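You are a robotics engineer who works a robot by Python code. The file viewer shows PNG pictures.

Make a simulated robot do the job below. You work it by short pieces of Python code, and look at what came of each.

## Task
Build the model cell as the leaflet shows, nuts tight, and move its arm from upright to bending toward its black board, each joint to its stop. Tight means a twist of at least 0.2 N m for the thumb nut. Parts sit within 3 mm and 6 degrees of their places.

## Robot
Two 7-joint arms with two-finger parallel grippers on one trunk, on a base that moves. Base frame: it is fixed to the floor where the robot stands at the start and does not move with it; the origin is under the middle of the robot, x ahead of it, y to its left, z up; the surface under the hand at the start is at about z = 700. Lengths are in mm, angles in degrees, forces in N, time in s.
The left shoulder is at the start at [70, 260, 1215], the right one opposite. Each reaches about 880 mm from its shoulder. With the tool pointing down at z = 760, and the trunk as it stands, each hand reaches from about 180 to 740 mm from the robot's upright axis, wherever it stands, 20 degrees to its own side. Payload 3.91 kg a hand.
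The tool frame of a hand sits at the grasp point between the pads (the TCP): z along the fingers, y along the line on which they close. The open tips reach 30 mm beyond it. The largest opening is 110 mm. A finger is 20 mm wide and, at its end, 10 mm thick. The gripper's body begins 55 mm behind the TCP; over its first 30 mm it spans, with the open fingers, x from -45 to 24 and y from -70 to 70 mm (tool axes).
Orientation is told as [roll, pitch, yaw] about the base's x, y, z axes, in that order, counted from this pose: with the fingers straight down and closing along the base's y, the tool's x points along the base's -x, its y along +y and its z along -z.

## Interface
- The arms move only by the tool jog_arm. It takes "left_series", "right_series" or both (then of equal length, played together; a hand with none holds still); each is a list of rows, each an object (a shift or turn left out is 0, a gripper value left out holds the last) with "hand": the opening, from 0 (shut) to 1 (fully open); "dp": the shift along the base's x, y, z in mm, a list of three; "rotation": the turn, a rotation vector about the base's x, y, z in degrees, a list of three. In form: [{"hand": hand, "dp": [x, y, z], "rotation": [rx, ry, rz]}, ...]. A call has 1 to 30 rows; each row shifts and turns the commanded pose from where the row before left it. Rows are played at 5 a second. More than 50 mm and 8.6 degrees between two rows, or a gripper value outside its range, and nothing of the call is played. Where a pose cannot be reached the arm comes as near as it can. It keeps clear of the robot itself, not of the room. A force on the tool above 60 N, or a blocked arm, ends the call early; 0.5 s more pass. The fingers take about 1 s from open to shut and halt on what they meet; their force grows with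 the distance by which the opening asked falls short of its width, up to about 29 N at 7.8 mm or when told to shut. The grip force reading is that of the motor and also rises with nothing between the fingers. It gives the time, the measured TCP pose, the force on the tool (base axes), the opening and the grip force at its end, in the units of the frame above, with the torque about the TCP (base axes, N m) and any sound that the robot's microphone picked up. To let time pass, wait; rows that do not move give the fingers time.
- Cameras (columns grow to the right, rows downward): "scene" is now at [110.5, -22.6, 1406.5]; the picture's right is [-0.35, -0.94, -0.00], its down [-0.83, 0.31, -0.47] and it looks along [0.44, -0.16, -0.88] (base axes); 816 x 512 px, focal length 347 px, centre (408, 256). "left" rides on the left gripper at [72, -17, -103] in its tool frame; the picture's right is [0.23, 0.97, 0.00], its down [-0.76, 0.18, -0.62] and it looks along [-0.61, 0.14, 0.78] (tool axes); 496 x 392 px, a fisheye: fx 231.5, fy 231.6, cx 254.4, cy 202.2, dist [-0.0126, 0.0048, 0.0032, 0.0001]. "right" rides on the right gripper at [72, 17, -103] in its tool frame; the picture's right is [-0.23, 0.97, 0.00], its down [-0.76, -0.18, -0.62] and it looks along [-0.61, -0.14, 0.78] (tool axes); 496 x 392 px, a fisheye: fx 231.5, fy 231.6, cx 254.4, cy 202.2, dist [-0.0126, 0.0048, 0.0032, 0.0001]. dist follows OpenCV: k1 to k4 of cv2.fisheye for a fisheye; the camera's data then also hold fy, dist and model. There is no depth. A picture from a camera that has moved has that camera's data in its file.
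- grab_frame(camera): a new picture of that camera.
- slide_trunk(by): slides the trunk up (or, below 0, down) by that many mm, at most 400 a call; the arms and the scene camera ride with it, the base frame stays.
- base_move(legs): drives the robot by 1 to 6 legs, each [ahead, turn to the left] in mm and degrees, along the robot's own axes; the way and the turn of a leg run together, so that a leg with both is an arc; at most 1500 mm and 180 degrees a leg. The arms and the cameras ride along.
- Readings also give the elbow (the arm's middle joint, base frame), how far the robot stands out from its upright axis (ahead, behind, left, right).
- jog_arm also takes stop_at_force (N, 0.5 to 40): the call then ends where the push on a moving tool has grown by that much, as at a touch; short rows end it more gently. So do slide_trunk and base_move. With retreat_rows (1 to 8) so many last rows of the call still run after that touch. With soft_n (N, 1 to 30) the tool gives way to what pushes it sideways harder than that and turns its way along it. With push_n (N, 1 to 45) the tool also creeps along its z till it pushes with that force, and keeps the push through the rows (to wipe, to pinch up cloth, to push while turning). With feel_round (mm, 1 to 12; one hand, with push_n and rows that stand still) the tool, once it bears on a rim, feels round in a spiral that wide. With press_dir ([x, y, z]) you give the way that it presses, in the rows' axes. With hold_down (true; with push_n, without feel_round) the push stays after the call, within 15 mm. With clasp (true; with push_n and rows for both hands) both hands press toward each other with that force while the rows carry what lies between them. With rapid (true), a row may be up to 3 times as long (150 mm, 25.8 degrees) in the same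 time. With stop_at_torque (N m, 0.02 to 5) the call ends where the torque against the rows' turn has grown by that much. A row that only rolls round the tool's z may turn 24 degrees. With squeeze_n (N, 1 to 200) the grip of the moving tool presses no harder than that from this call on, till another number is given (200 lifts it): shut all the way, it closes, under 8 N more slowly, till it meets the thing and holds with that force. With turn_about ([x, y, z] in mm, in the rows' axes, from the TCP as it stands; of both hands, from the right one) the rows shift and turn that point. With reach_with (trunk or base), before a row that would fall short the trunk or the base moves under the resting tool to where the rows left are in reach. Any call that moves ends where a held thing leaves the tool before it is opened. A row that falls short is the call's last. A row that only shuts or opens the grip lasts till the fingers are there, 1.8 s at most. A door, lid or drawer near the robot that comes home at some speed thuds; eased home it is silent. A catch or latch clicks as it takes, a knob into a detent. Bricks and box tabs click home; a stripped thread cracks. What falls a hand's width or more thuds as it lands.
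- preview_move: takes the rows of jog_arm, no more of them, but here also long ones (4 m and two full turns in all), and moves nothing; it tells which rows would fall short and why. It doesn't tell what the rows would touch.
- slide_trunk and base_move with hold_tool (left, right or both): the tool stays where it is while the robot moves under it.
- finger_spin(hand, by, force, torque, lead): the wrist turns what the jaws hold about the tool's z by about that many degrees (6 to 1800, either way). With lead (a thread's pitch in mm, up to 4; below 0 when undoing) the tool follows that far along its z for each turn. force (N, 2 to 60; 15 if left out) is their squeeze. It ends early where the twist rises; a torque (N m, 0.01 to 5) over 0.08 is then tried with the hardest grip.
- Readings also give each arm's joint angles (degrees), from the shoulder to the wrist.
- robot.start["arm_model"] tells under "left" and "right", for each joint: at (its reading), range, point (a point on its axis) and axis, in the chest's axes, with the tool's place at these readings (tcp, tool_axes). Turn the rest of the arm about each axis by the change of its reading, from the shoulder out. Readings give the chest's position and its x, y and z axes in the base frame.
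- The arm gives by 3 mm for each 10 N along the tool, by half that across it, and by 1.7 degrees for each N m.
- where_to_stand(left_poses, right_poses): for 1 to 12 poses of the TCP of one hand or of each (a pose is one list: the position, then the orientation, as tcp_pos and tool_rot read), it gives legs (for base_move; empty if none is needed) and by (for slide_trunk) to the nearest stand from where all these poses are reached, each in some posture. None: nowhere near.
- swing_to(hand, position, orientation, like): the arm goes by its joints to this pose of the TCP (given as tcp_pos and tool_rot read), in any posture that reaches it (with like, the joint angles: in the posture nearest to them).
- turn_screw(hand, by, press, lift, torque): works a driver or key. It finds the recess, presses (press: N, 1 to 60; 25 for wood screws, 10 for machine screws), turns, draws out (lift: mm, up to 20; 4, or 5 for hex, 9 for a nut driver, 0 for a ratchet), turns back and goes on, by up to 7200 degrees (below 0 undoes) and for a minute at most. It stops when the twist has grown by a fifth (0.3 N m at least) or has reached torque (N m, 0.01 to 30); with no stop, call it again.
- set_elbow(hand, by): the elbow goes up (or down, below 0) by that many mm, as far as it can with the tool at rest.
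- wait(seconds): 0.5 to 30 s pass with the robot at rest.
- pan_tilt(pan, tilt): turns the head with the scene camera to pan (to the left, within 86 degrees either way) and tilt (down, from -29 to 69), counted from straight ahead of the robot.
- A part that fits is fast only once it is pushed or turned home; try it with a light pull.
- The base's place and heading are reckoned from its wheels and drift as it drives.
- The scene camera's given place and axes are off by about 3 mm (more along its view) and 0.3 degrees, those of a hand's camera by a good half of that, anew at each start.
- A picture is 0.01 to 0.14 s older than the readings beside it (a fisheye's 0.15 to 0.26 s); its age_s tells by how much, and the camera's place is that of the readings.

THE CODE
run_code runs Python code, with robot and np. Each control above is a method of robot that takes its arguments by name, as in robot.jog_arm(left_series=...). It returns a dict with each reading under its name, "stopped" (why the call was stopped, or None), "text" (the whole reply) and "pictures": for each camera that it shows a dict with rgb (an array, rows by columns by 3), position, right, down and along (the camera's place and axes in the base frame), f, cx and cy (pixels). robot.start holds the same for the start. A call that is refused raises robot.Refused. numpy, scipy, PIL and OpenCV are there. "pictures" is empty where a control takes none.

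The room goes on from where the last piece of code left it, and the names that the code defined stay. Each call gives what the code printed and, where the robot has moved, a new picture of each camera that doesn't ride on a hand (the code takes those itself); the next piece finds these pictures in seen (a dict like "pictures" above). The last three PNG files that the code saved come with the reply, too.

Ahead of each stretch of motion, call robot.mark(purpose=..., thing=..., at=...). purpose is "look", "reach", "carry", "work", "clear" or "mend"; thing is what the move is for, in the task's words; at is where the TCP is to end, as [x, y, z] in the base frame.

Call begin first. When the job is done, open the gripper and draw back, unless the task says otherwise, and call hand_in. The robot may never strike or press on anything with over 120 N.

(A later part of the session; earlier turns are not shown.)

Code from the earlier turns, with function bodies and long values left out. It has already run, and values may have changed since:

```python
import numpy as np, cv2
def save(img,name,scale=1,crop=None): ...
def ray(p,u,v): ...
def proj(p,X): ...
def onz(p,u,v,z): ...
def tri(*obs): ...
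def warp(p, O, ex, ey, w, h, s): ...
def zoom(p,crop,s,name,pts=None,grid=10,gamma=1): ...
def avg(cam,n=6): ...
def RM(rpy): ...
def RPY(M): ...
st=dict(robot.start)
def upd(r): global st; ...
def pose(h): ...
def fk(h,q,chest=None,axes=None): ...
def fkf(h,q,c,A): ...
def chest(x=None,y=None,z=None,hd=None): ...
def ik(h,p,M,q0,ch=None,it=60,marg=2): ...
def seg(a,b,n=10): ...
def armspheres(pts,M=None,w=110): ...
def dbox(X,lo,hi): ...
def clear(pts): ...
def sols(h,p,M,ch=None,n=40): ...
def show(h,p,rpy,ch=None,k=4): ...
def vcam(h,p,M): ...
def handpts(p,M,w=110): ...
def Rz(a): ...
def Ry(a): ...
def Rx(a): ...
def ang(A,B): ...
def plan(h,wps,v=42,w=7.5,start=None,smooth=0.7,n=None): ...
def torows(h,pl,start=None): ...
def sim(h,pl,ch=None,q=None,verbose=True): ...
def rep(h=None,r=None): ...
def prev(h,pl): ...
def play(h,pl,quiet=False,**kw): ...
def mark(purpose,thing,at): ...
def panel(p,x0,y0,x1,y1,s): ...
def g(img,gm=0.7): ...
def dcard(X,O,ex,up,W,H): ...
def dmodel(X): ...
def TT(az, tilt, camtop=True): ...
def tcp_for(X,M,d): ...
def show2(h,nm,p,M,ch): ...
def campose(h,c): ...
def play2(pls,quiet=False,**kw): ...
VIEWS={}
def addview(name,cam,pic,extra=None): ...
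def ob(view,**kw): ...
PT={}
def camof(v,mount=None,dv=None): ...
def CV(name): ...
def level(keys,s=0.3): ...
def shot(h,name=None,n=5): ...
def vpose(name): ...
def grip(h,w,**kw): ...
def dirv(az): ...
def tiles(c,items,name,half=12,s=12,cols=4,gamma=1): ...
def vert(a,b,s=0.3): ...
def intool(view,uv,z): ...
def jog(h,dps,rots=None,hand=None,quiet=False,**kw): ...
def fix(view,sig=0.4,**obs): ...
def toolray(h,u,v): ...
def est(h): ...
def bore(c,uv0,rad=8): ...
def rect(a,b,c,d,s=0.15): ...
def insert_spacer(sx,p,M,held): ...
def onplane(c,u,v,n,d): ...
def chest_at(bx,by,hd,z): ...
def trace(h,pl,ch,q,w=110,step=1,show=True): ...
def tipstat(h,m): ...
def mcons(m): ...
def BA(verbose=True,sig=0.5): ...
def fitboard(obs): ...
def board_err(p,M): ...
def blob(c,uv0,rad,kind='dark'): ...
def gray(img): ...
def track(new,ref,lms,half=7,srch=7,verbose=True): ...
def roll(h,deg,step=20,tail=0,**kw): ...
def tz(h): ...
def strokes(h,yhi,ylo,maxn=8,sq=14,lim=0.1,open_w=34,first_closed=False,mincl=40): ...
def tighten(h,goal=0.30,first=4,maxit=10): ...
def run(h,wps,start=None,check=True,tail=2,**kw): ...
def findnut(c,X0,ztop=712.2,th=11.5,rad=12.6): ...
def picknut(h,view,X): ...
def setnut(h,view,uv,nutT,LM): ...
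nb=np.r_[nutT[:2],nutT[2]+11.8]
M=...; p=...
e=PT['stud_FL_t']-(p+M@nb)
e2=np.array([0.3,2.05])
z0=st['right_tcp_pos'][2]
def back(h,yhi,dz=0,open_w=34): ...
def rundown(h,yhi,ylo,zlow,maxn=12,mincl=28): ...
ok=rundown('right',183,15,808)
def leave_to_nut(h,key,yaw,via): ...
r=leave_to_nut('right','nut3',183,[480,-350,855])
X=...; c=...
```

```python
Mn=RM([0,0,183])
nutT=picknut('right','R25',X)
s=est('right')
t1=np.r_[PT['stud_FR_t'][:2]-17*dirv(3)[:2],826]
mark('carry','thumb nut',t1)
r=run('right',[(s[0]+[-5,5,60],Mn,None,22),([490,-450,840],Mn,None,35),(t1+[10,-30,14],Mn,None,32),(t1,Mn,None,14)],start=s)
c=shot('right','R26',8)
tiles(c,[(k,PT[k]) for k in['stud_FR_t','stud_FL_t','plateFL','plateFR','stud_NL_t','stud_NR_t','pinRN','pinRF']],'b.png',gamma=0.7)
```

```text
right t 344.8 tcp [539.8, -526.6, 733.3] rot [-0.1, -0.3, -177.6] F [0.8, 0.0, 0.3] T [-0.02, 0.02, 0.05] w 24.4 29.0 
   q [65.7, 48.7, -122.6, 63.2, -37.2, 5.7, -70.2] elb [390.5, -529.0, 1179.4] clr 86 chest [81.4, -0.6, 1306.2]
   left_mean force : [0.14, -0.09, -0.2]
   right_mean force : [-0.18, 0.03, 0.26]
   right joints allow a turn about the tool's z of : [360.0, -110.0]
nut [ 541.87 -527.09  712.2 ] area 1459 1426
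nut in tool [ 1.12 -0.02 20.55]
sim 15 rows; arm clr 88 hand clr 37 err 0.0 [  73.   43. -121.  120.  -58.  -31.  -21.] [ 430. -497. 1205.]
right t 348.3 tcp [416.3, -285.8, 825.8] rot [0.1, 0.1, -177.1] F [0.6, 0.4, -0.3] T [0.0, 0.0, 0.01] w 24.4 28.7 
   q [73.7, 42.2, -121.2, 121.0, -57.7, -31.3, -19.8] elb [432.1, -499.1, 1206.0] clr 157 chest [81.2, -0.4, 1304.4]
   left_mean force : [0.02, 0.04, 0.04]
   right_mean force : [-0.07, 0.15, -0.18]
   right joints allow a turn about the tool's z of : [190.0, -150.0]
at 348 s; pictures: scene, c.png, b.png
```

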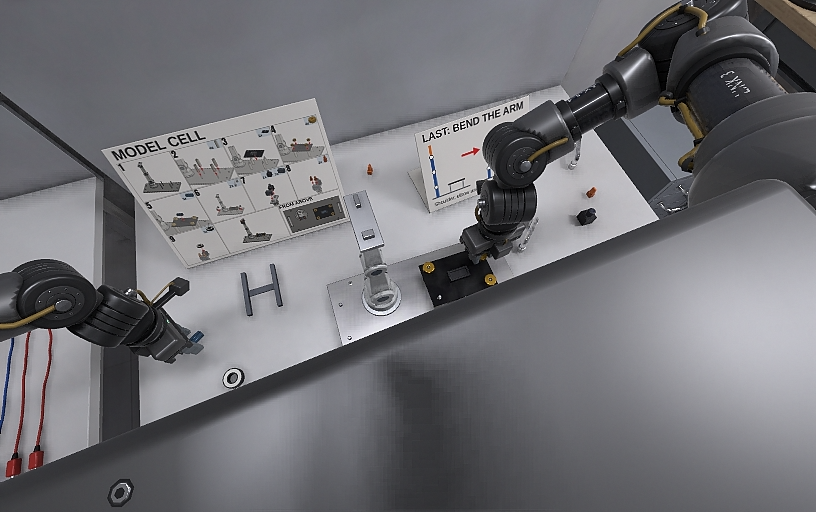

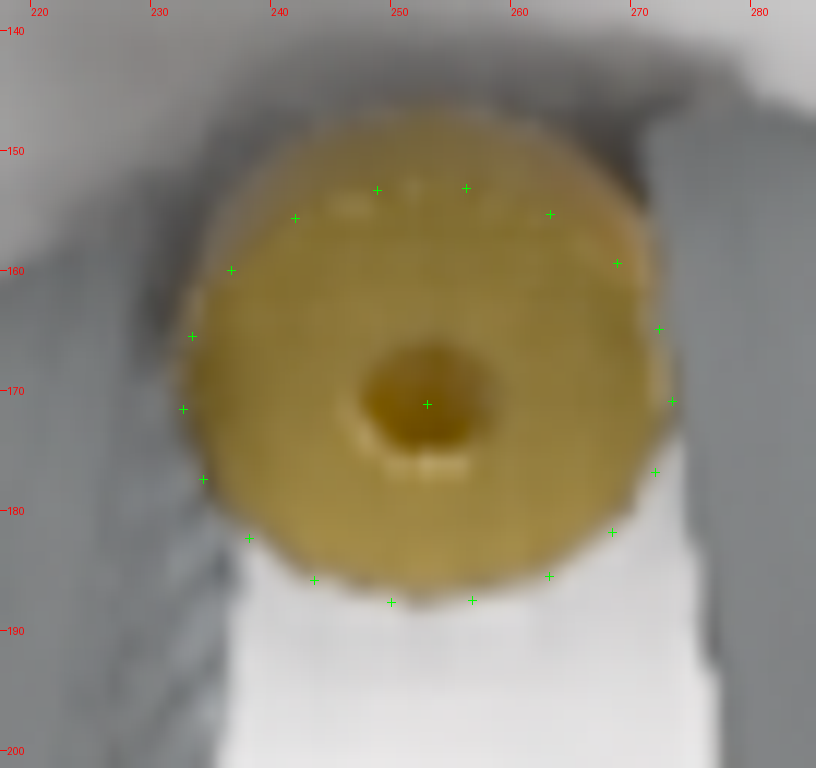

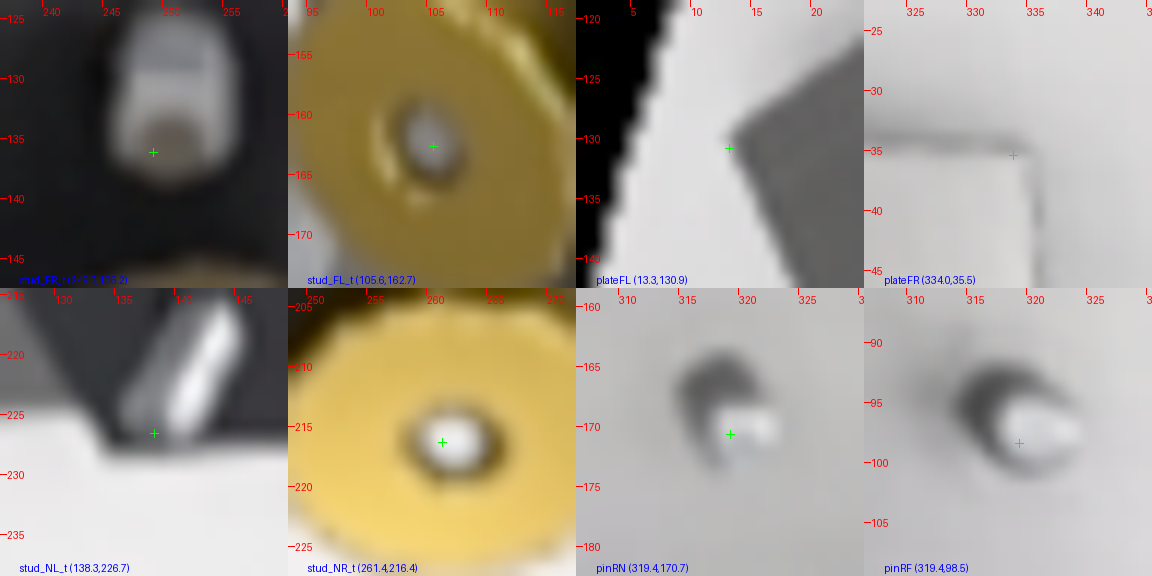

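```python
def startnut(h,view,uv,nutT,deg=160):
    p,M=vpose(view);nb=np.r_[nutT[:2],nutT[2]+11.8];tg=onz(CV(view),*uv,786.6);d=tg+[0,0,1.5]-(p+M@nb);print('stud',tg,'move',d)
    mark('work','thumb nut',p+d+[0,0,-12])
    jog(h,[d*0.45,d*0.4,d*0.15,[0,0,0]],quiet=True)
    z0=st[h+'_tcp_pos'][2];n=int(np.ceil(deg/8.4))
    r=upd(robot.jog_arm(**{h+'_series':[{}]+[{'rotation':[0,0,-deg/n]}]*n+[{}]*2},push_n=4,turn_about=[float(x) for x in M@nb]));rep(h,r)
    s=z0-st[h+'_tcp_pos'][2];print('sank',s)
    c=shot(h,view+'s',6);zoom(c,(218,138,286,202),12,'c.png',gamma=0.6)
    return s
VIEWS['R26']['sig']=[3]*3+[.15]*2+[.3]
p,M=fix('R26',sig=0.4,stud_FR_t=(250.8,135.9),stud_FL_t=(105.2,162.2),plateFL=(13.4,129.8),plateFR=(335.7,34.8),stud_NR_t=(262.3,216.3),pinRN=(320.5,170.8),pinRF=(320.8,97.4))
sk=startnut('right','R26',(250.8,135.9),nutT)
```

```text
fix R26 [-0.71  0.91 -1.1   0.12  0.04  0.09] res [-0.2 -0.3  0.2 -0.2 -0.3  0.2 -0.  -0.1  0.1  0.1  0.  -0.2  0.1  0.6]
stud [ 432.9  -285.66  786.6 ] move [16.07 -1.4  -4.65]
right t 354.1 tcp [435.1, -285.6, 813.6] rot [0.1, 0.0, 23.0] F [2.1, 1.5, 5.8] T [-0.01, -0.01, 0.03] w 24.4 29.0 
   q [61.0, 45.1, -101.5, 114.9, -67.9, -31.6, 132.6] elb [402.5, -507.6, 1156.0] clr 158 chest [81.4, 0.1, 1304.5]
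   left_mean force : [0.11, 0.42, 0.39]
   right_mean force : [2.25, 1.51, 3.26]
   right joints allow a turn about the tool's z of : [40.0, -310.0]
sank 8.100000000000023
at 354 s; pictures: scene, c.png
```

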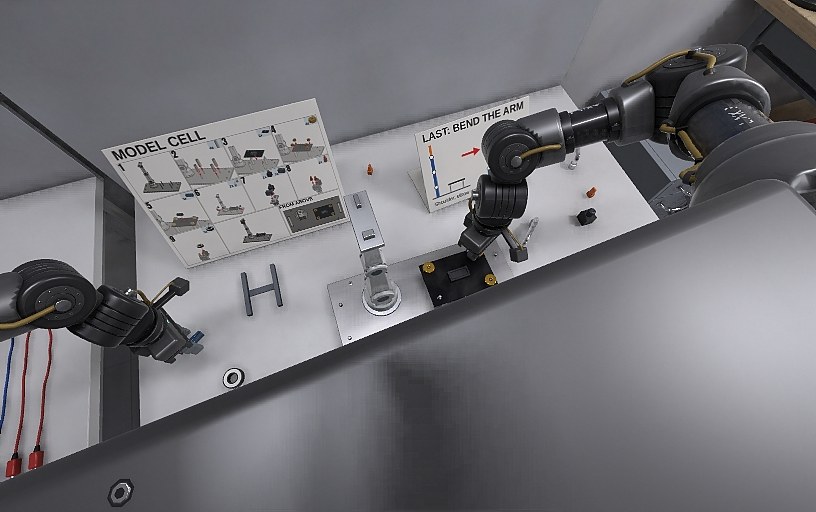

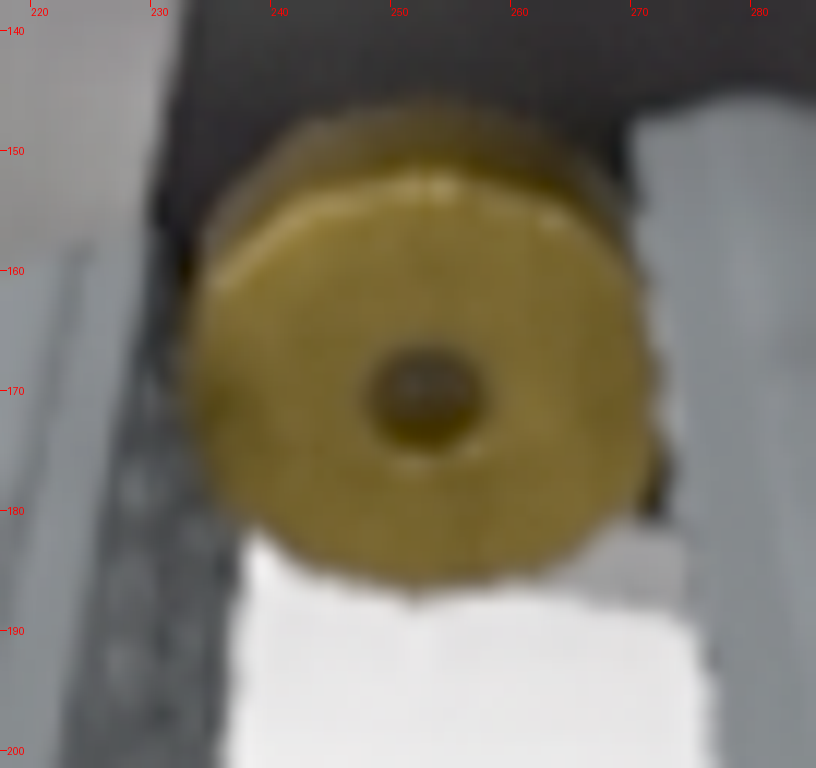

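```python
def back(h,yhi,dp=None,open_w=34):
    span=(yhi-st[h+'_tool_rot'][2])%360;n=int(np.ceil(span/23.5))
    r=upd(robot.jog_arm(**{h+'_series':[{'hand':open_w/110}]+([{'dp':[float(x) for x in dp]}] if dp is not None and np.any(dp) else [])+[{'rotation':[0,0,span/n]}]*n}))
    cl=clear(fk(h,st[h+'_joint angles'])[0]);print('   back, clr %.0f'%cl,st[h+'_tcp_pos'],st[h+'_tool_rot'],r['stopped']);return (not r['stopped']),cl
def rundown(h,yhi,ylo,first_dp,drops,maxn=12,mincl=28):
    tot=0
    for i in range(maxn):
        dp=np.array([0,0,drops.get(i,0.)])+(first_dp if i==0 else 0)
        ok,cl=back(h,yhi,dp)
        if not ok or cl<mincl:return False
        y0=st[h+'_tool_rot'][2];span=(y0-ylo)%360;n=int(np.ceil(span/23.5))
        r=upd(robot.jog_arm(**{h+'_series':[{'hand':0}]+[{'rotation':[0,0,-span/n]}]*n},squeeze_n=14,stop_at_torque=0.1))
        went=(y0-st[h+'_tool_rot'][2]+20)%360-20;tot+=went
        print(i,'t',st['time'],'went %.0f total %.0f'%(went,tot),'F',st[h+'_force'],'T',st[h+'_ft_torque'],'w',st[h+'_grip_width'],'q3,7',st[h+'_joint angles'][2],st[h+'_joint angles'][6],r['stopped'])
        if r['stopped']:
            if span-went<30:back(h,st[h+'_tool_rot'][2]+46)
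            return tot
    return False
M=pose('right')[1];fd=M@np.r_[nutT[:2],0]+np.r_[np.array(r['right_mean force'] if 'right_mean force' in r else [0,0,0])[:2]*0,0]+np.array([0.33,0.22,0]);fd[2]=0
tot=rundown('right',183,-3,fd,{0:-1.5,3:-2})
if tot and tot>1300:
    r=upd(robot.jog_arm(right_series=[{'hand':0},{}],squeeze_n=200))
    t=tighten('right',goal=0.33,first=10)
```

```text
back, clr 157 [434.3, -286.5, 810.1] [0.2, 0.0, -176.7] None
0 t 360.1 went 187 total 187 F [-1.9, -0.9, -0.5] T [-0.03, 0.01, -0.01] w 23.0 q3,7 -99.2 158.5 None
   back, clr 158 [434.3, -286.1, 808.9] [-0.1, 0.2, -176.6] None
1 t 365.6 went 187 total 374 F [-1.7, 1.2, 0.2] T [-0.01, -0.02, 0.04] w 23.3 q3,7 -99.2 158.4 None
   back, clr 158 [433.3, -285.1, 809.5] [0.2, 0.3, -176.8] None
2 t 371.0 went 186 total 560 F [-0.7, -0.1, 0.8] T [-0.01, 0.01, -0.01] w 23.2 q3,7 -98.1 157.1 None
   back, clr 157 [434.2, -286.5, 807.7] [0.3, 0.1, -177.0] None
3 t 377.3 went 186 total 746 F [-0.7, 0.4, -2.8] T [0.03, 0.0, -0.02] w 23.2 q3,7 -98.9 157.5 None
   back, clr 157 [433.4, -286.5, 807.5] [0.1, 0.0, -177.2] None
4 t 383.2 went 186 total 932 F [3.2, 0.9, 0.3] T [0.0, 0.0, 0.03] w 23.2 q3,7 -98.1 157.2 None
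   back, clr 158 [432.9, -285.7, 807.4] [0.3, 0.1, -176.9] None
5 t 389.0 went 186 total 1118 F [0.1, 1.9, 0.3] T [0.06, 0.01, -0.04] w 23.2 q3,7 -98.2 157.0 None
   back, clr 155 [434.1, -284.6, 806.9] [0.2, 0.1, -176.8] None
6 t 394.5 went 187 total 1304 F [0.0, 1.6, -0.4] T [-0.02, 0.01, 0.02] w 23.1 q3,7 -98.9 157.5 None
   back, clr 156 [434.1, -286.3, 807.9] [0.3, 0.1, -176.4] None
7 t 399.4 went 85 total 1390 F [0.9, -1.4, 0.9] T [0.02, -0.09, -0.18] w 23.5 q3,7 -107.8 58.2 stopped in row 7 (right hand): the torque grew by the amount asked; the commanded pose is now the measured one
step 10.0 [-0.3, 0.6, 89.4] [-0.04, -0.01, 0.3] 0.300 [2.7, -1.4, 0.8] 23.1 None []
step 2.0 [-0.2, 0.5, 87.2] [0.03, 0.08, 0.34] 0.340 [1.3, 0.5, 0.0] 23.1 None []
at 401 s; pictures: scene
```

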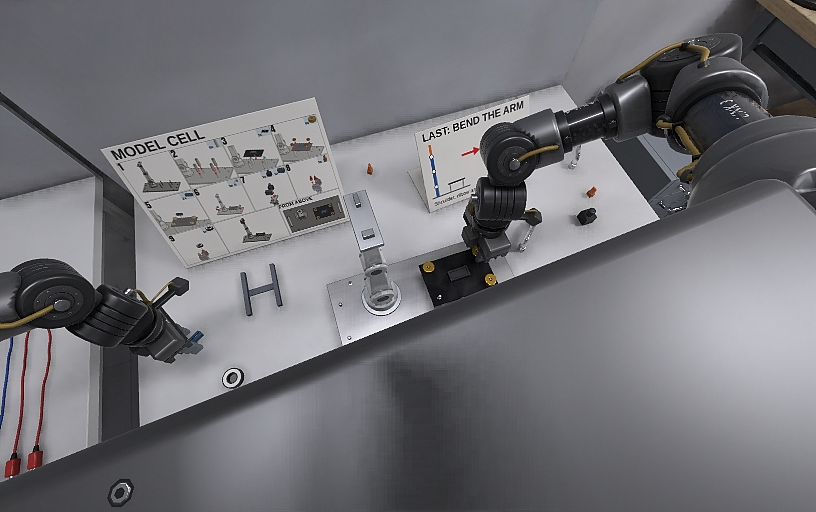

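```python
r=leave_to_nut('right','nut4',183,[370,-450,850])
if r:
    c=shot('right','R27',10);X=findnut(c,PT['nut4'])
    zoom(c,(0,0,496,300),2.6,'a.png',pts=[PT[k] for k in PT if k[:2] in('pl','pi','st','nu','gb','le')]+[X],grid=20,gamma=0.8)
```

```text
right t 402.0 tcp [434.1, -285.8, 807.4] rot [-0.1, 0.3, 86.7] F [-0.3, 0.6, 0.1] T [-0.02, 0.03, 0.01] w 39.9 0.1 
   q [63.6, 44.0, -106.4, 114.8, -65.1, -31.5, 69.8] elb [411.8, -500.8, 1163.7] clr 156 chest [82.0, -0.4, 1302.5]
   left_mean force : [0.0, 0.02, 0.24]
   right_mean force : [0.07, -0.23, 0.16]
   right joints allow a turn about the tool's z of : [100.0, -250.0]
sim 20 rows; arm clr 157 hand clr 160 err 0.0 [  53.   85. -120.   87.  -23.   -0.  -91.] [ 187. -635. 1256.]
right t 406.7 tcp [278.5, -663.1, 775.8] rot [-0.1, -0.2, -177.7] F [-0.1, 0.4, 0.3] T [0.0, 0.0, 0.01] w 43.9 0.0 
   q [49.0, 85.7, -115.4, 87.0, -23.8, 0.1, -90.3] elb [184.2, -636.5, 1256.9] clr 316 chest [81.9, -0.5, 1302.3]
   left_mean force : [0.33, 0.15, 0.0]
   right_mean force : [0.02, -0.11, -0.18]
   right joints allow a turn about the tool's z of : [260.0, -80.0]
nut [ 278.74 -661.81  712.3 ] area 861 897
at 407 s; pictures: scene, b.png, a.png
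```

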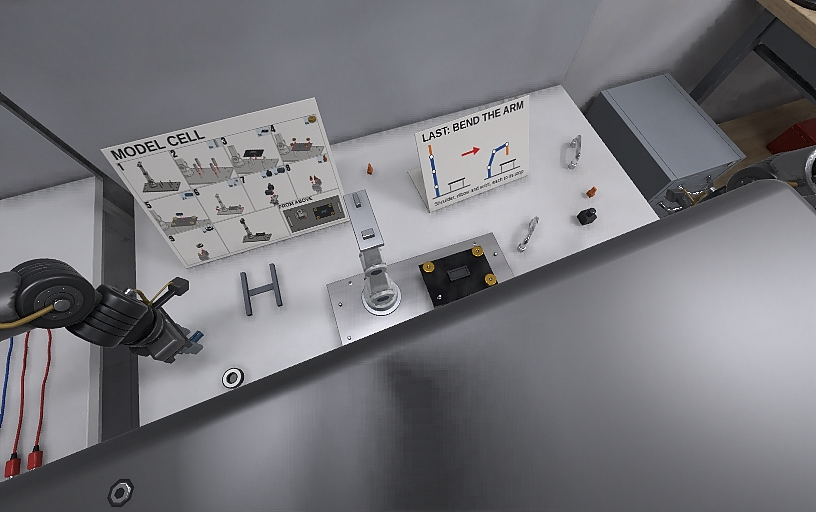

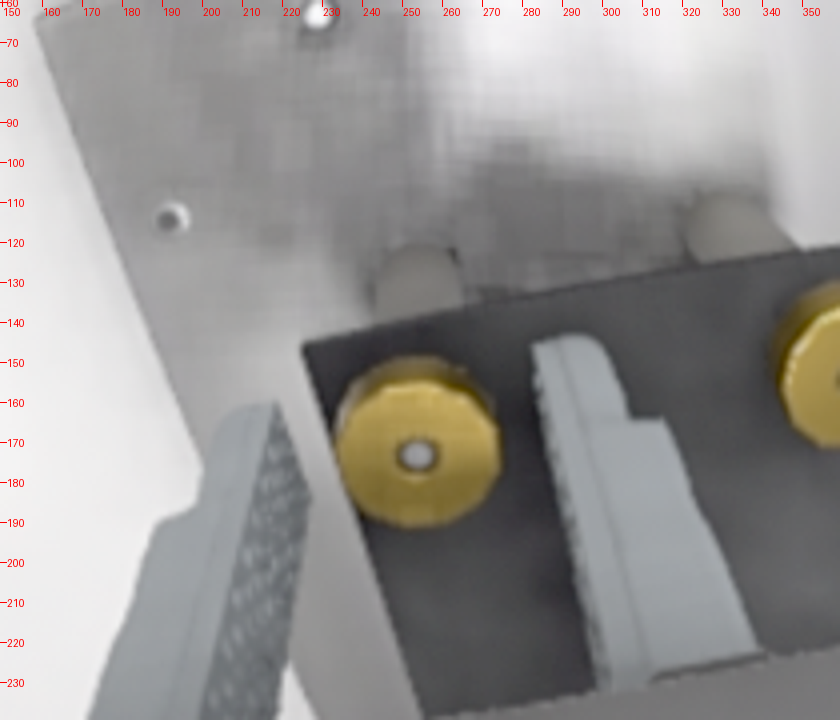

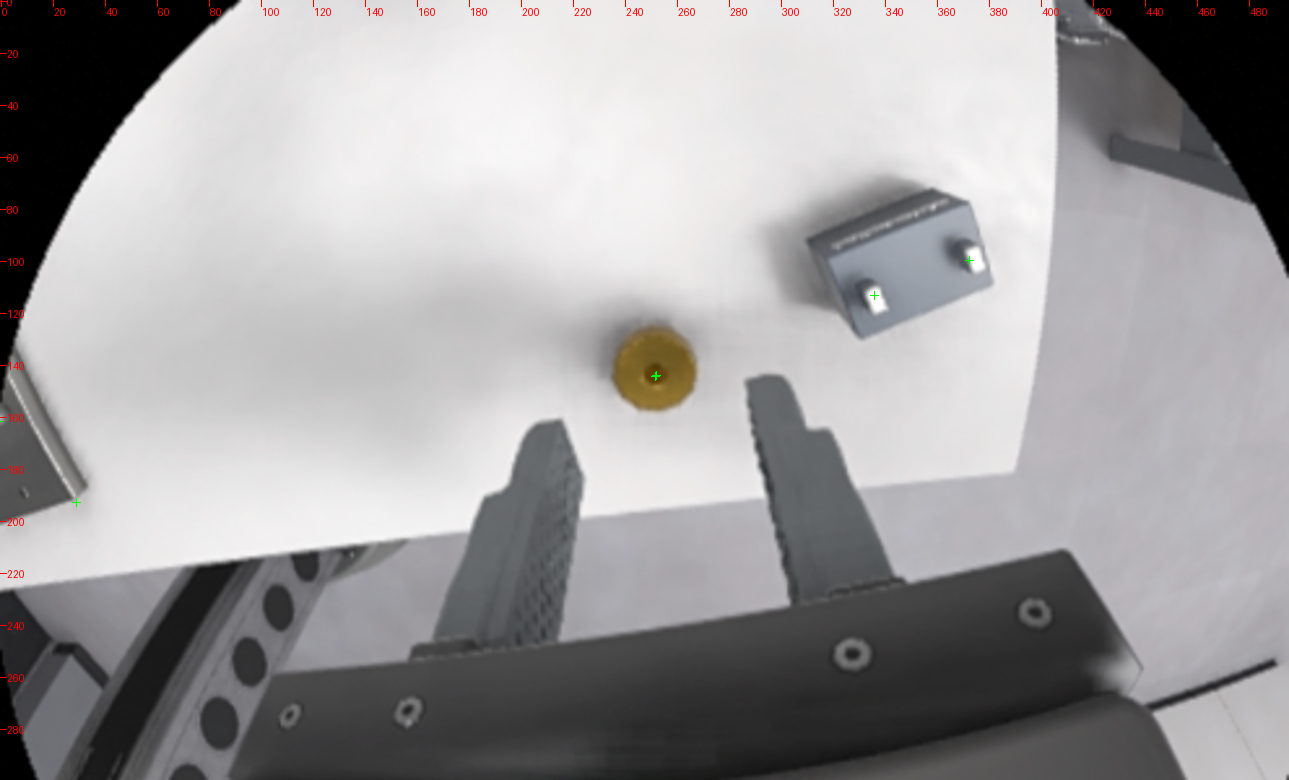

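```python
nutT=picknut('right','R27',X)
s=est('right')
t1=np.r_[PT['stud_NL_t'][:2]-17*dirv(3)[:2],826]
mark('carry','thumb nut',t1)
r=run('right',[(s[0]+[3,8,60],Mn,None,22),([320,-520,840],Mn,None,38),(t1+[0,-40,14],Mn,None,36),(t1,Mn,None,14)],start=s)
c=shot('right','R28',8)
tiles(c,[(k,PT[k]) for k in['stud_NL_t','stud_FL_t','stud_FR_t','stud_NR_t','plateNL','plateFR','pinLN','pinRF']],'b.png',gamma=0.7)
```

```text
right t 408.6 tcp [278.6, -661.1, 732.7] rot [-0.2, -0.2, -177.7] F [-0.1, 0.1, -0.7] T [-0.05, -0.02, 0.01] w 22.8 28.7 
   q [46.5, 78.4, -121.5, 79.6, -15.6, 2.3, -86.6] elb [215.1, -625.6, 1224.3] clr 318 chest [81.2, -0.9, 1303.7]
   left_mean force : [-0.02, -0.18, 0.21]
   right_mean force : [-0.09, 0.09, 0.47]
   right joints allow a turn about the tool's z of : [260.0, -90.0]
nut [ 279.08 -661.06  712.2 ] area 1422 1422
nut in tool [ 0.17 -0.35 20.2 ]
sim 21 rows; arm clr 22 hand clr 40 err 0.0 [  65.   20. -115.  127.  -77.  -39.   14.] [ 476. -365. 1136.]
right t 413.6 tcp [352.5, -165.6, 827.7] rot [0.2, 0.3, -176.8] F [0.6, -0.6, 0.0] T [0.01, -0.01, 0.0] w 22.8 28.9 
   q [70.0, 16.8, -123.5, 127.2, -69.3, -38.8, 15.7] elb [495.2, -348.0, 1159.9] clr 21 chest [81.3, -0.6, 1303.3]
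   left_mean force : [0.18, -0.11, 0.39]
   right_mean force : [-0.18, 0.27, -0.72]
   right joints allow a turn about the tool's z of : [150.0, -190.0]
at 414 s; pictures: scene, c.png, b.png
```

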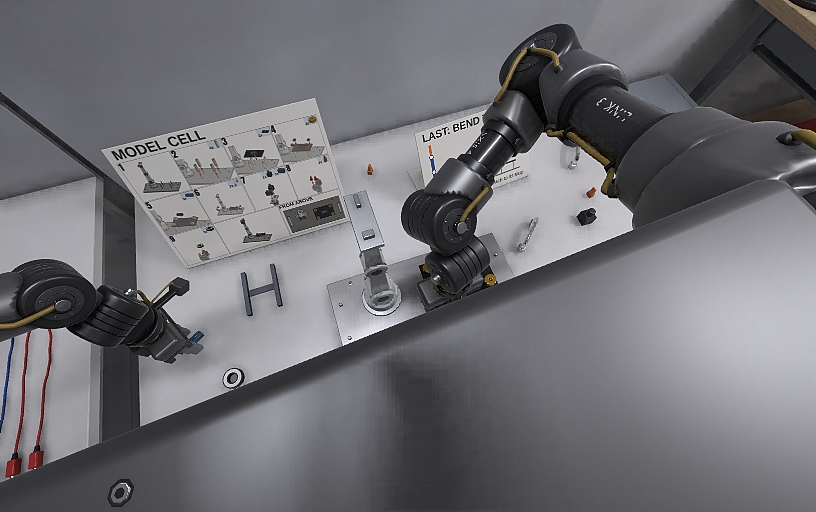

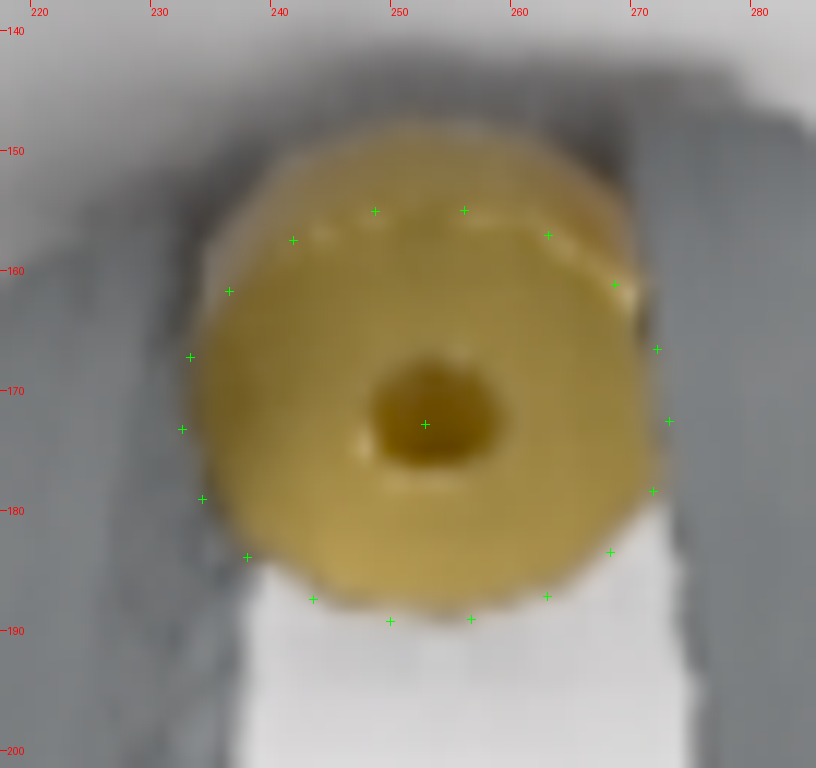

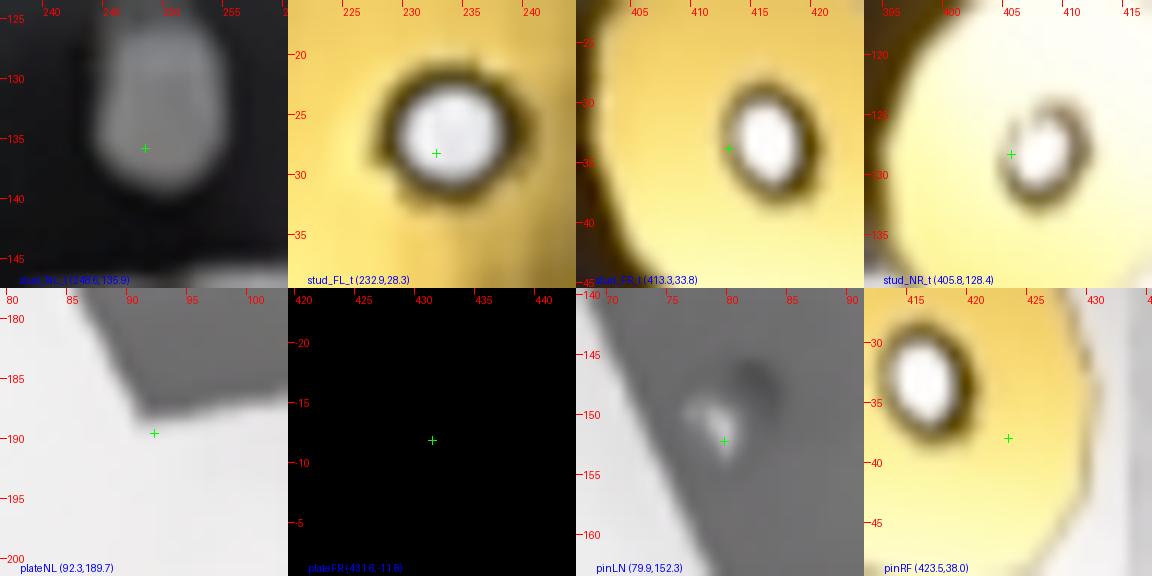

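```python
q0=np.array(st['right_joint angles'])
print(fk('right',q0)[0][3:6].round())
for j3 in(-135,-125,-115,-105,-95):
    q=q0.copy();q[2]=j3;q[0]+=(-123.5-j3)*0.6;q[4]+=(-123.5-j3)*0.8
    q,e,pts=ik('right',np.array([369.4,-165.6,808]),Mn,q);print(q.round(),'e%.0f'%e,'%.0f'%clear(pts),pts[4].round())
```

```text
[[ 493. -345. 1161.]
 [ 396. -149. 1076.]
 [ 351. -165. 1016.]]
[  74.   15. -132.  122.  -56.  -36.    9.] e0 24 [ 414. -156. 1061.]
[  69.   19. -123.  122.  -64.  -37.    7.] e0 25 [ 415. -157. 1060.]
[  64.   22. -115.  121.  -73.  -38.    6.] e0 26 [ 417. -158. 1059.]
[  58.   24. -106.  121.  -80.  -40.    5.] e0 27 [ 418. -159. 1058.]
[  58.   24. -105.  121.  -81.  -40.    5.] e0 27 [ 419. -159. 1058.]
at 414 s; pictures: none, as the robot has not moved
```

```python
VIEWS['R28']['sig']=[3]*3+[.15]*2+[.3]
p,M=fix('R28',sig=0.4,stud_NL_t=(250,136.6),stud_FL_t=(234.1,26.6),stud_FR_t=(416.5,33.3),stud_NR_t=(408.3,128.4),plateNL=(90.8,188.9),pinLN=(78.6,151.3))
sk=startnut('right','R28',(250,136.6),nutT,deg=140)
if sk>6:
    M=pose('right')[1];fd=M@np.r_[nutT[:2],0]+np.r_[np.array(st['right_mean force'])[:2]*0.15,0];fd[2]=0
    tot=rundown('right',190,38,fd,{0:-1,4:-2},maxn=13,mincl=18)
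    if tot and tot>1300:
        r=upd(robot.jog_arm(right_series=[{'hand':0},{}],squeeze_n=200))
        t=tighten('right',goal=0.33,first=10)
```

```text
fix R28 [-0.77  0.78 -2.16 -0.01  0.13  0.22] res [-0.4 -0.9  0.1 -0.3  0.1  0.3 -0.1  0.6  0.5  0.5  0.1  0.5]
stud [ 368.87 -165.76  786.6 ] move [16.79 -1.   -4.64]
right t 418.7 tcp [371.6, -165.4, 811.9] rot [0.0, 0.1, 42.9] F [2.3, -1.5, 3.8] T [-0.03, 0.01, 0.06] w 22.8 29.2 
   q [62.4, 22.4, -111.5, 121.8, -76.0, -38.4, 146.6] elb [465.9, -374.4, 1124.7] clr 26 chest [81.3, -0.9, 1303.3]
   left_mean force : [0.11, -0.01, -0.03]
   right_mean force : [1.74, -1.58, 3.59]
   right joints allow a turn about the tool's z of : [20.0, -320.0]
sank 8.399999999999977
   back, clr 25 [371.3, -166.0, 809.5] [0.1, 0.3, -169.6] None
0 t 424.5 went 153 total 153 F [-2.1, -2.4, -0.7] T [-0.03, 0.01, 0.0] w 23.3 q3,7 -116.6 151.3 None
   back, clr 22 [369.8, -165.8, 810.8] [0.4, 0.2, -170.1] None
1 t 429.6 went 152 total 305 F [-0.2, 0.4, 0.7] T [0.04, 0.04, 0.06] w 24.6 q3,7 -116.6 150.9 None
   back, clr 21 [369.9, -165.7, 809.8] [0.4, -0.1, -170.0] None
2 t 434.6 went 152 total 457 F [0.1, 0.6, 0.0] T [0.02, 0.0, 0.01] w 24.3 q3,7 -116.8 150.4 None
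   back, clr 22 [370.5, -167.2, 808.8] [0.3, 0.1, -169.9] None
3 t 440.6 went 152 total 609 F [-1.1, 0.4, 0.2] T [-0.03, 0.02, 0.0] w 23.2 q3,7 -115.7 150.9 None
   back, clr 24 [370.6, -167.9, 807.2] [0.5, 0.0, -170.2] None
4 t 446.6 went 152 total 760 F [-0.2, 1.1, 1.3] T [0.02, -0.03, 0.0] w 24.7 q3,7 -116.4 150.4 None
   back, clr 23 [370.9, -166.8, 807.0] [0.3, 0.0, -169.8] None
5 t 452.4 went 152 total 913 F [-0.2, 0.4, -0.1] T [0.02, 0.02, -0.02] w 24.4 q3,7 -116.4 150.2 None
   back, clr 23 [371.1, -166.7, 808.5] [0.5, -0.1, -169.9] None
6 t 458.4 went 153 total 1065 F [2.0, 3.0, -0.2] T [0.04, 0.01, 0.06] w 23.3 q3,7 -116.3 151.0 None
   back, clr 23 [370.0, -166.6, 808.0] [0.6, 0.0, -169.4] None
7 t 463.6 went 153 total 1218 F [-0.3, 1.0, 0.0] T [-0.01, -0.02, 0.01] w 24.6 q3,7 -116.2 150.5 None
   back, clr 23 [369.9, -166.7, 808.0] [0.6, 0.2, -169.5] None
8 t 469.3 went 153 total 1371 F [-1.3, 1.0, -0.1] T [0.0, 0.02, 0.0] w 23.7 q3,7 -116.2 151.1 None
   back, clr 24 [369.8, -166.0, 808.1] [0.3, 0.0, -169.9] None
9 t 474.1 went 24 total 1395 F [-2.3, 0.3, 0.1] T [0.01, 0.05, -0.17] w 23.4 q3,7 -124.0 24.3 stopped in row 4 (right hand): the torque grew by the amount asked; the commanded pose is now the measured one
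step 10.0 [0.2, -0.2, 157.0] [0.0, 0.0, 0.28] 0.280 [0.1, 2.3, -0.4] 22.7 None []
step 2.8 [0.2, -0.2, 154.2] [0.01, -0.04, 0.33] 0.330 [-0.6, -0.6, -0.1] 22.7 None []
at 476 s; pictures: scene, c.png
```

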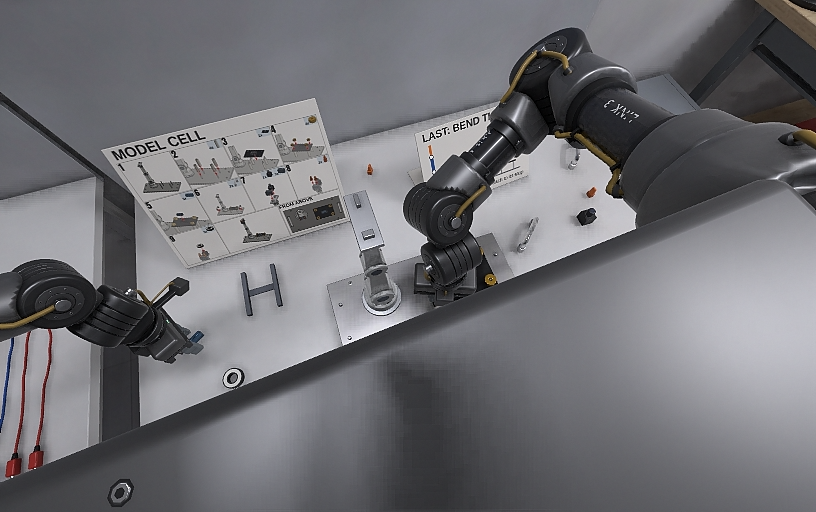

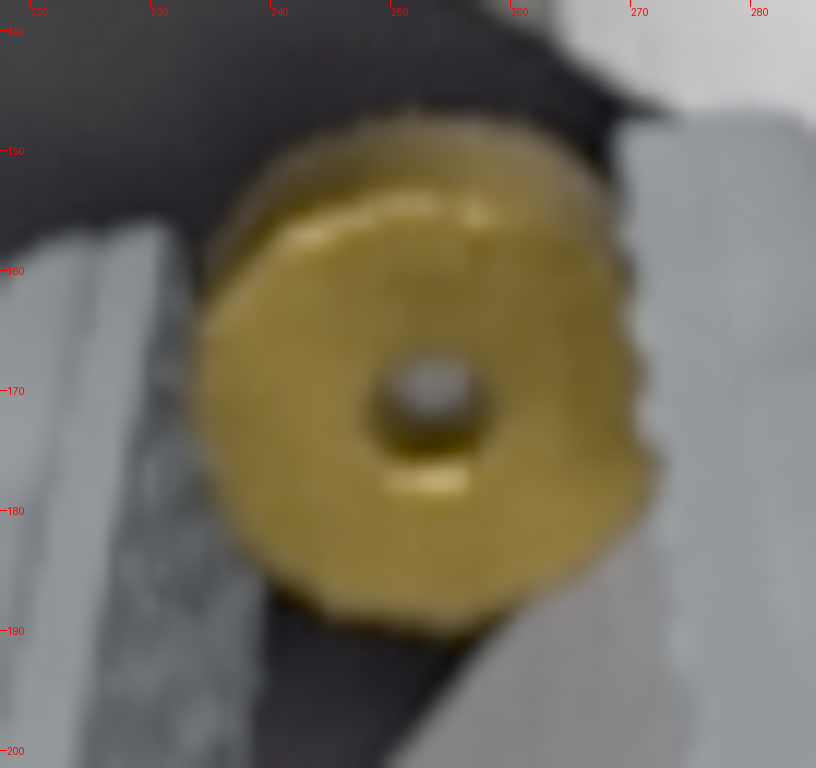

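```python
s=est('right');mark('clear','thumb nut',[420,-450,890]);grip('right',40)
upd(robot.wait(seconds=0.5))
c=shot('right','R29',10);zoom(c,(150,0,470,260),3.5,'c.png',gamma=0.55)
r=run('right',[(s[0]+[0,-4,32],None,None,15),([385,-260,865],RM([0,0,150]),None,35),([420,-450,890],RM([0,0,145]),None,35)],start=s)
c=shot('right','R30',10)
c=shot('left','L28',12)
zoom(c,(0,0,496,300),2.6,'a.png',grid=20,gamma=0.8)
zoom(CV('R30'),(0,0,496,300),2.6,'b.png',grid=20,gamma=0.8)
rep('left')
```

```text
right t 477.0 tcp [370.7, -166.6, 806.4] rot [0.1, -0.2, 153.6] F [0.3, -0.5, -1.1] T [0.02, -0.02, 0.0] w 39.8 0.1 
   q [69.0, 19.0, -122.8, 121.4, -64.9, -37.0, 36.2] elb [484.7, -356.1, 1158.6] clr 26 chest [81.7, -0.6, 1302.6]
   left_mean force : [-0.35, 0.24, 0.13]
   right_mean force : [-0.23, 0.13, -0.17]
   right joints allow a turn about the tool's z of : [130.0, -210.0]
sim 13 rows; arm clr 27 hand clr 20 err 0.0 [  87.   71. -122.  120.  -59.  -18.  -11.] [ 298. -610. 1278.]
right t 480.6 tcp [421.0, -448.6, 892.7] rot [0.2, 0.1, 144.7] F [-1.0, -0.1, -0.3] T [-0.01, -0.01, -0.03] w 39.8 0.0 
   q [86.5, 70.9, -121.8, 120.0, -59.4, -17.8, -10.1] elb [299.1, -609.6, 1278.6] clr 260 chest [81.2, -0.0, 1302.5]
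   left_mean force : [0.22, 0.5, 0.12]
   right_mean force : [0.18, -0.3, -0.37]
   right joints allow a turn about the tool's z of : [180.0, -160.0]
left t 480.6 tcp [482.6, 346.9, 786.7] rot [-0.1, 0.3, 115.8] F [0.4, 0.2, 0.3] T [0.03, 0.01, -0.01] w 36.9 0.1 
   q [70.1, 47.5, -117.0, 102.2, -50.7, -21.3, -103.8] elb [404.9, 518.0, 1197.1] clr 224 chest [81.2, -0.0, 1302.5]
at 481 s; pictures: scene, c.png, a.png, b.png
```

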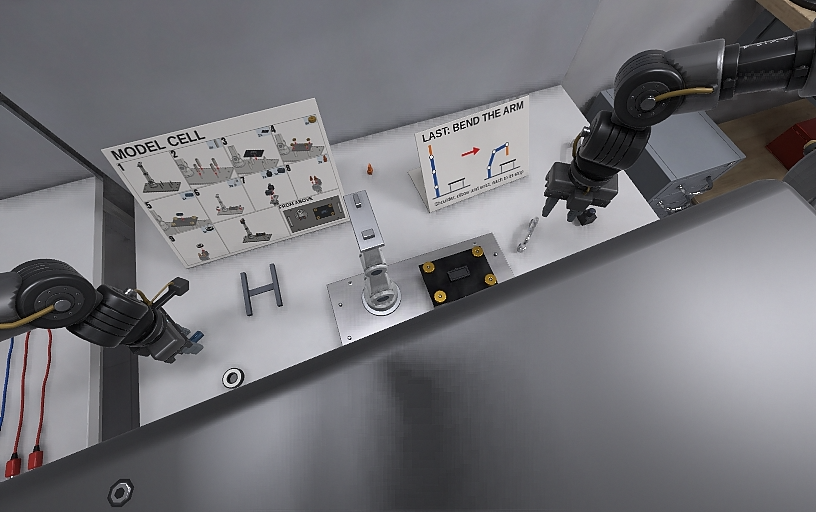

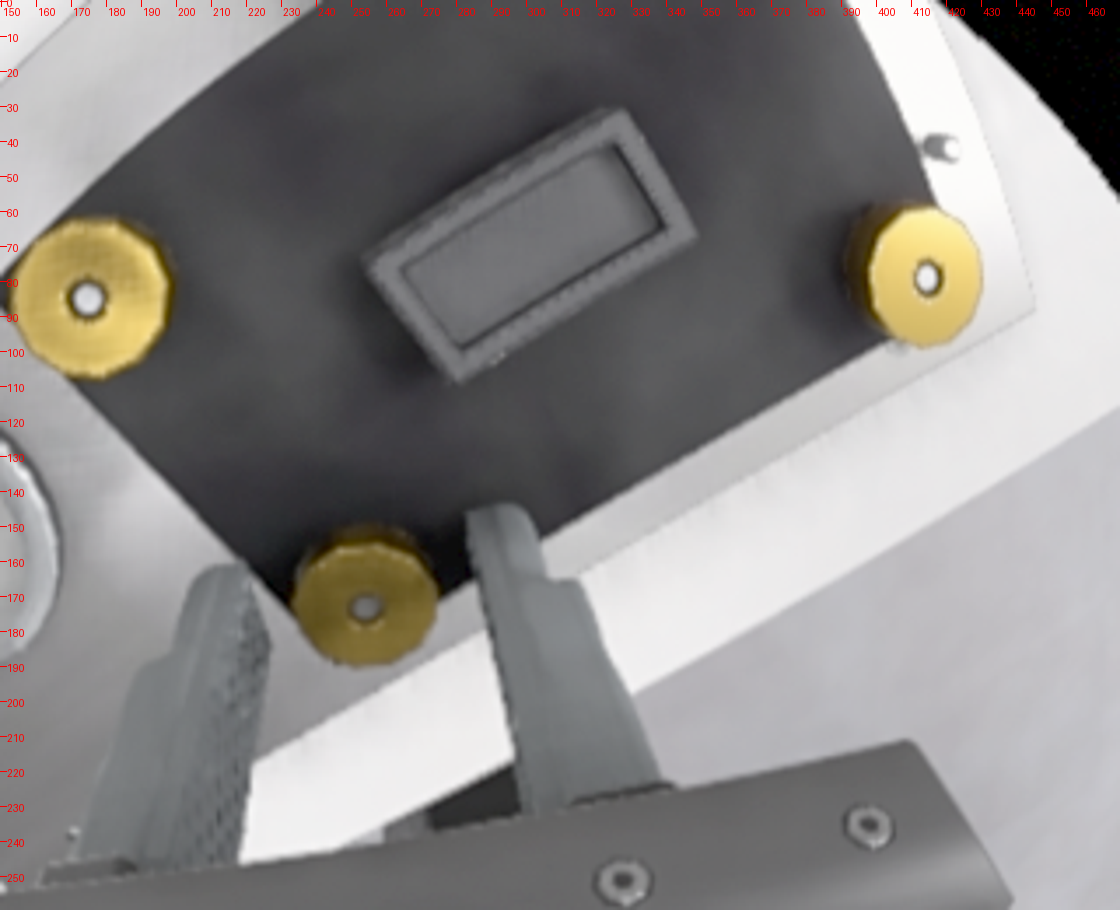

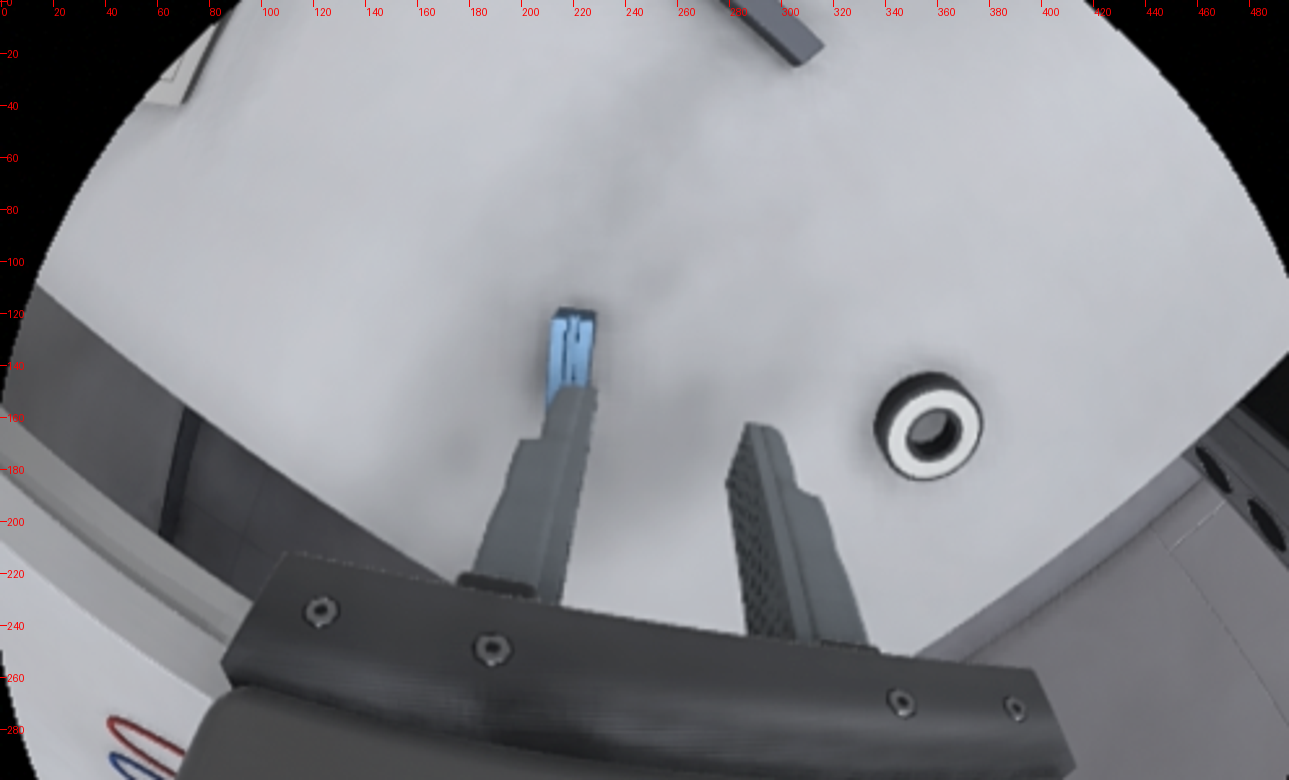

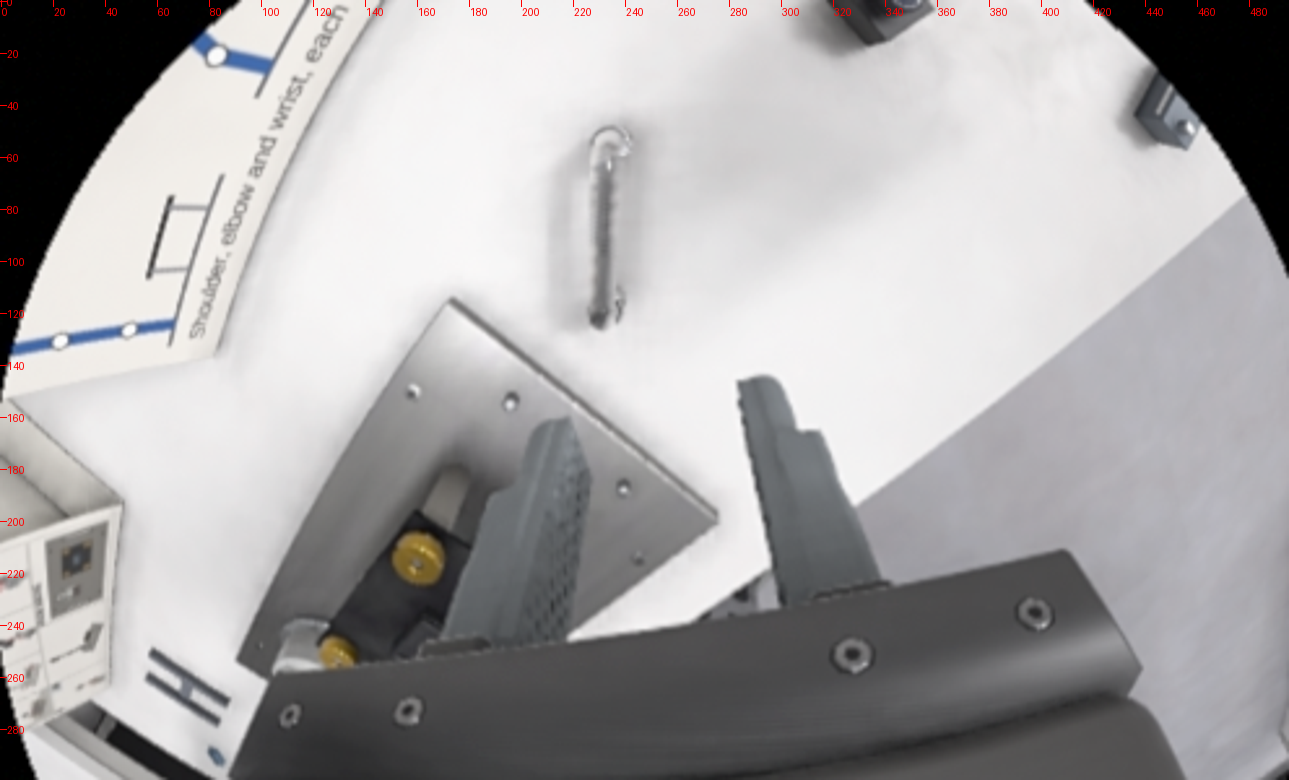

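```python
import inspect
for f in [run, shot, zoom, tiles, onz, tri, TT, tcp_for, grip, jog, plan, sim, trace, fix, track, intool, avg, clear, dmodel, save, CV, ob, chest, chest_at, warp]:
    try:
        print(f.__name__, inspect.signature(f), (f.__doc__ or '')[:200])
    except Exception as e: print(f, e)
print(pose('left'), pose('right'))
print(list(VIEWS.keys()))
print(list(PT.keys()))
```

```text
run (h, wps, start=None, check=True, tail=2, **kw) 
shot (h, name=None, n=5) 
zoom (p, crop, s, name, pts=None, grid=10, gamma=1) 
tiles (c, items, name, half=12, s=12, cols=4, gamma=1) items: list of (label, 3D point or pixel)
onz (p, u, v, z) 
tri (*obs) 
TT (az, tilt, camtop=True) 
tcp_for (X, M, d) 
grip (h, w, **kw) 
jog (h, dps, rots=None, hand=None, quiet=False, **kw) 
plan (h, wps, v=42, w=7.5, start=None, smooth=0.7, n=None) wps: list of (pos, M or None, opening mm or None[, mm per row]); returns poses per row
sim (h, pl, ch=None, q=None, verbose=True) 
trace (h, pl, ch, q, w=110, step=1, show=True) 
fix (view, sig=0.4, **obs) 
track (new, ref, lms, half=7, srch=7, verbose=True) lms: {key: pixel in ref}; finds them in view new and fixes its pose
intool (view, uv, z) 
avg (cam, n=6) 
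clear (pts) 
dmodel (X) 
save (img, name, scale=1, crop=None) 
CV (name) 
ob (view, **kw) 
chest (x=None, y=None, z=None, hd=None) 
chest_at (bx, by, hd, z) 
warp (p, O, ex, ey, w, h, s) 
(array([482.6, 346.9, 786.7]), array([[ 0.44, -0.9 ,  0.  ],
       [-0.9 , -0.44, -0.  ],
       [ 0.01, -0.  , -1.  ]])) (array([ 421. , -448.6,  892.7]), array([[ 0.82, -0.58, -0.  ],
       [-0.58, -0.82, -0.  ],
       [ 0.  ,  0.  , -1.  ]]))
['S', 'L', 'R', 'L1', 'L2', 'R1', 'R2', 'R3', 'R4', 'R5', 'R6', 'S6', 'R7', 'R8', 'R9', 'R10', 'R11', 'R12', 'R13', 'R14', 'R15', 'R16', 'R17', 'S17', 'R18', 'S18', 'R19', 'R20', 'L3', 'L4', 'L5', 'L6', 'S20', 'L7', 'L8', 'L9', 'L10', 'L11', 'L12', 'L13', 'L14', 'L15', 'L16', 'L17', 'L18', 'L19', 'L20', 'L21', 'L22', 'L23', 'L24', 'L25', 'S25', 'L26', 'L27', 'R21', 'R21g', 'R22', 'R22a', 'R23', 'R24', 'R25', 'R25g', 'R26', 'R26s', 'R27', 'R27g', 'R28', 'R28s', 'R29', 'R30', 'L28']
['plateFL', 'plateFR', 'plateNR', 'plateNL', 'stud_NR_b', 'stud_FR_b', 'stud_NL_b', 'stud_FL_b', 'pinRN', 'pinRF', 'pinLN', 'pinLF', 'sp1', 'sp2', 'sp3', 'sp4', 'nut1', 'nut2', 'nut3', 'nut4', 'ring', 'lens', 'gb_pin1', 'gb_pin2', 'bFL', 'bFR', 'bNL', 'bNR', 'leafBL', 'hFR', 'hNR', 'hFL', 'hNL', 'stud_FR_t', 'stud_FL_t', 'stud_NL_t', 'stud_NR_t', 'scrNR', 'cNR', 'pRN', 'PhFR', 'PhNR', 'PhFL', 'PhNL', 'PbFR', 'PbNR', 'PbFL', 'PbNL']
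at 481 s; pictures: none, as the robot has not moved
```

```python
c=shot('left','L29',6)
save(c['rgb'],'a.png',2)
zoom(c,(170,80,290,200),8,'b.png')
s=avg('scene',4); save(s['rgb'],'c.png',1.5)
```

```text
at 481 s; pictures: a.png, b.png, c.png
```

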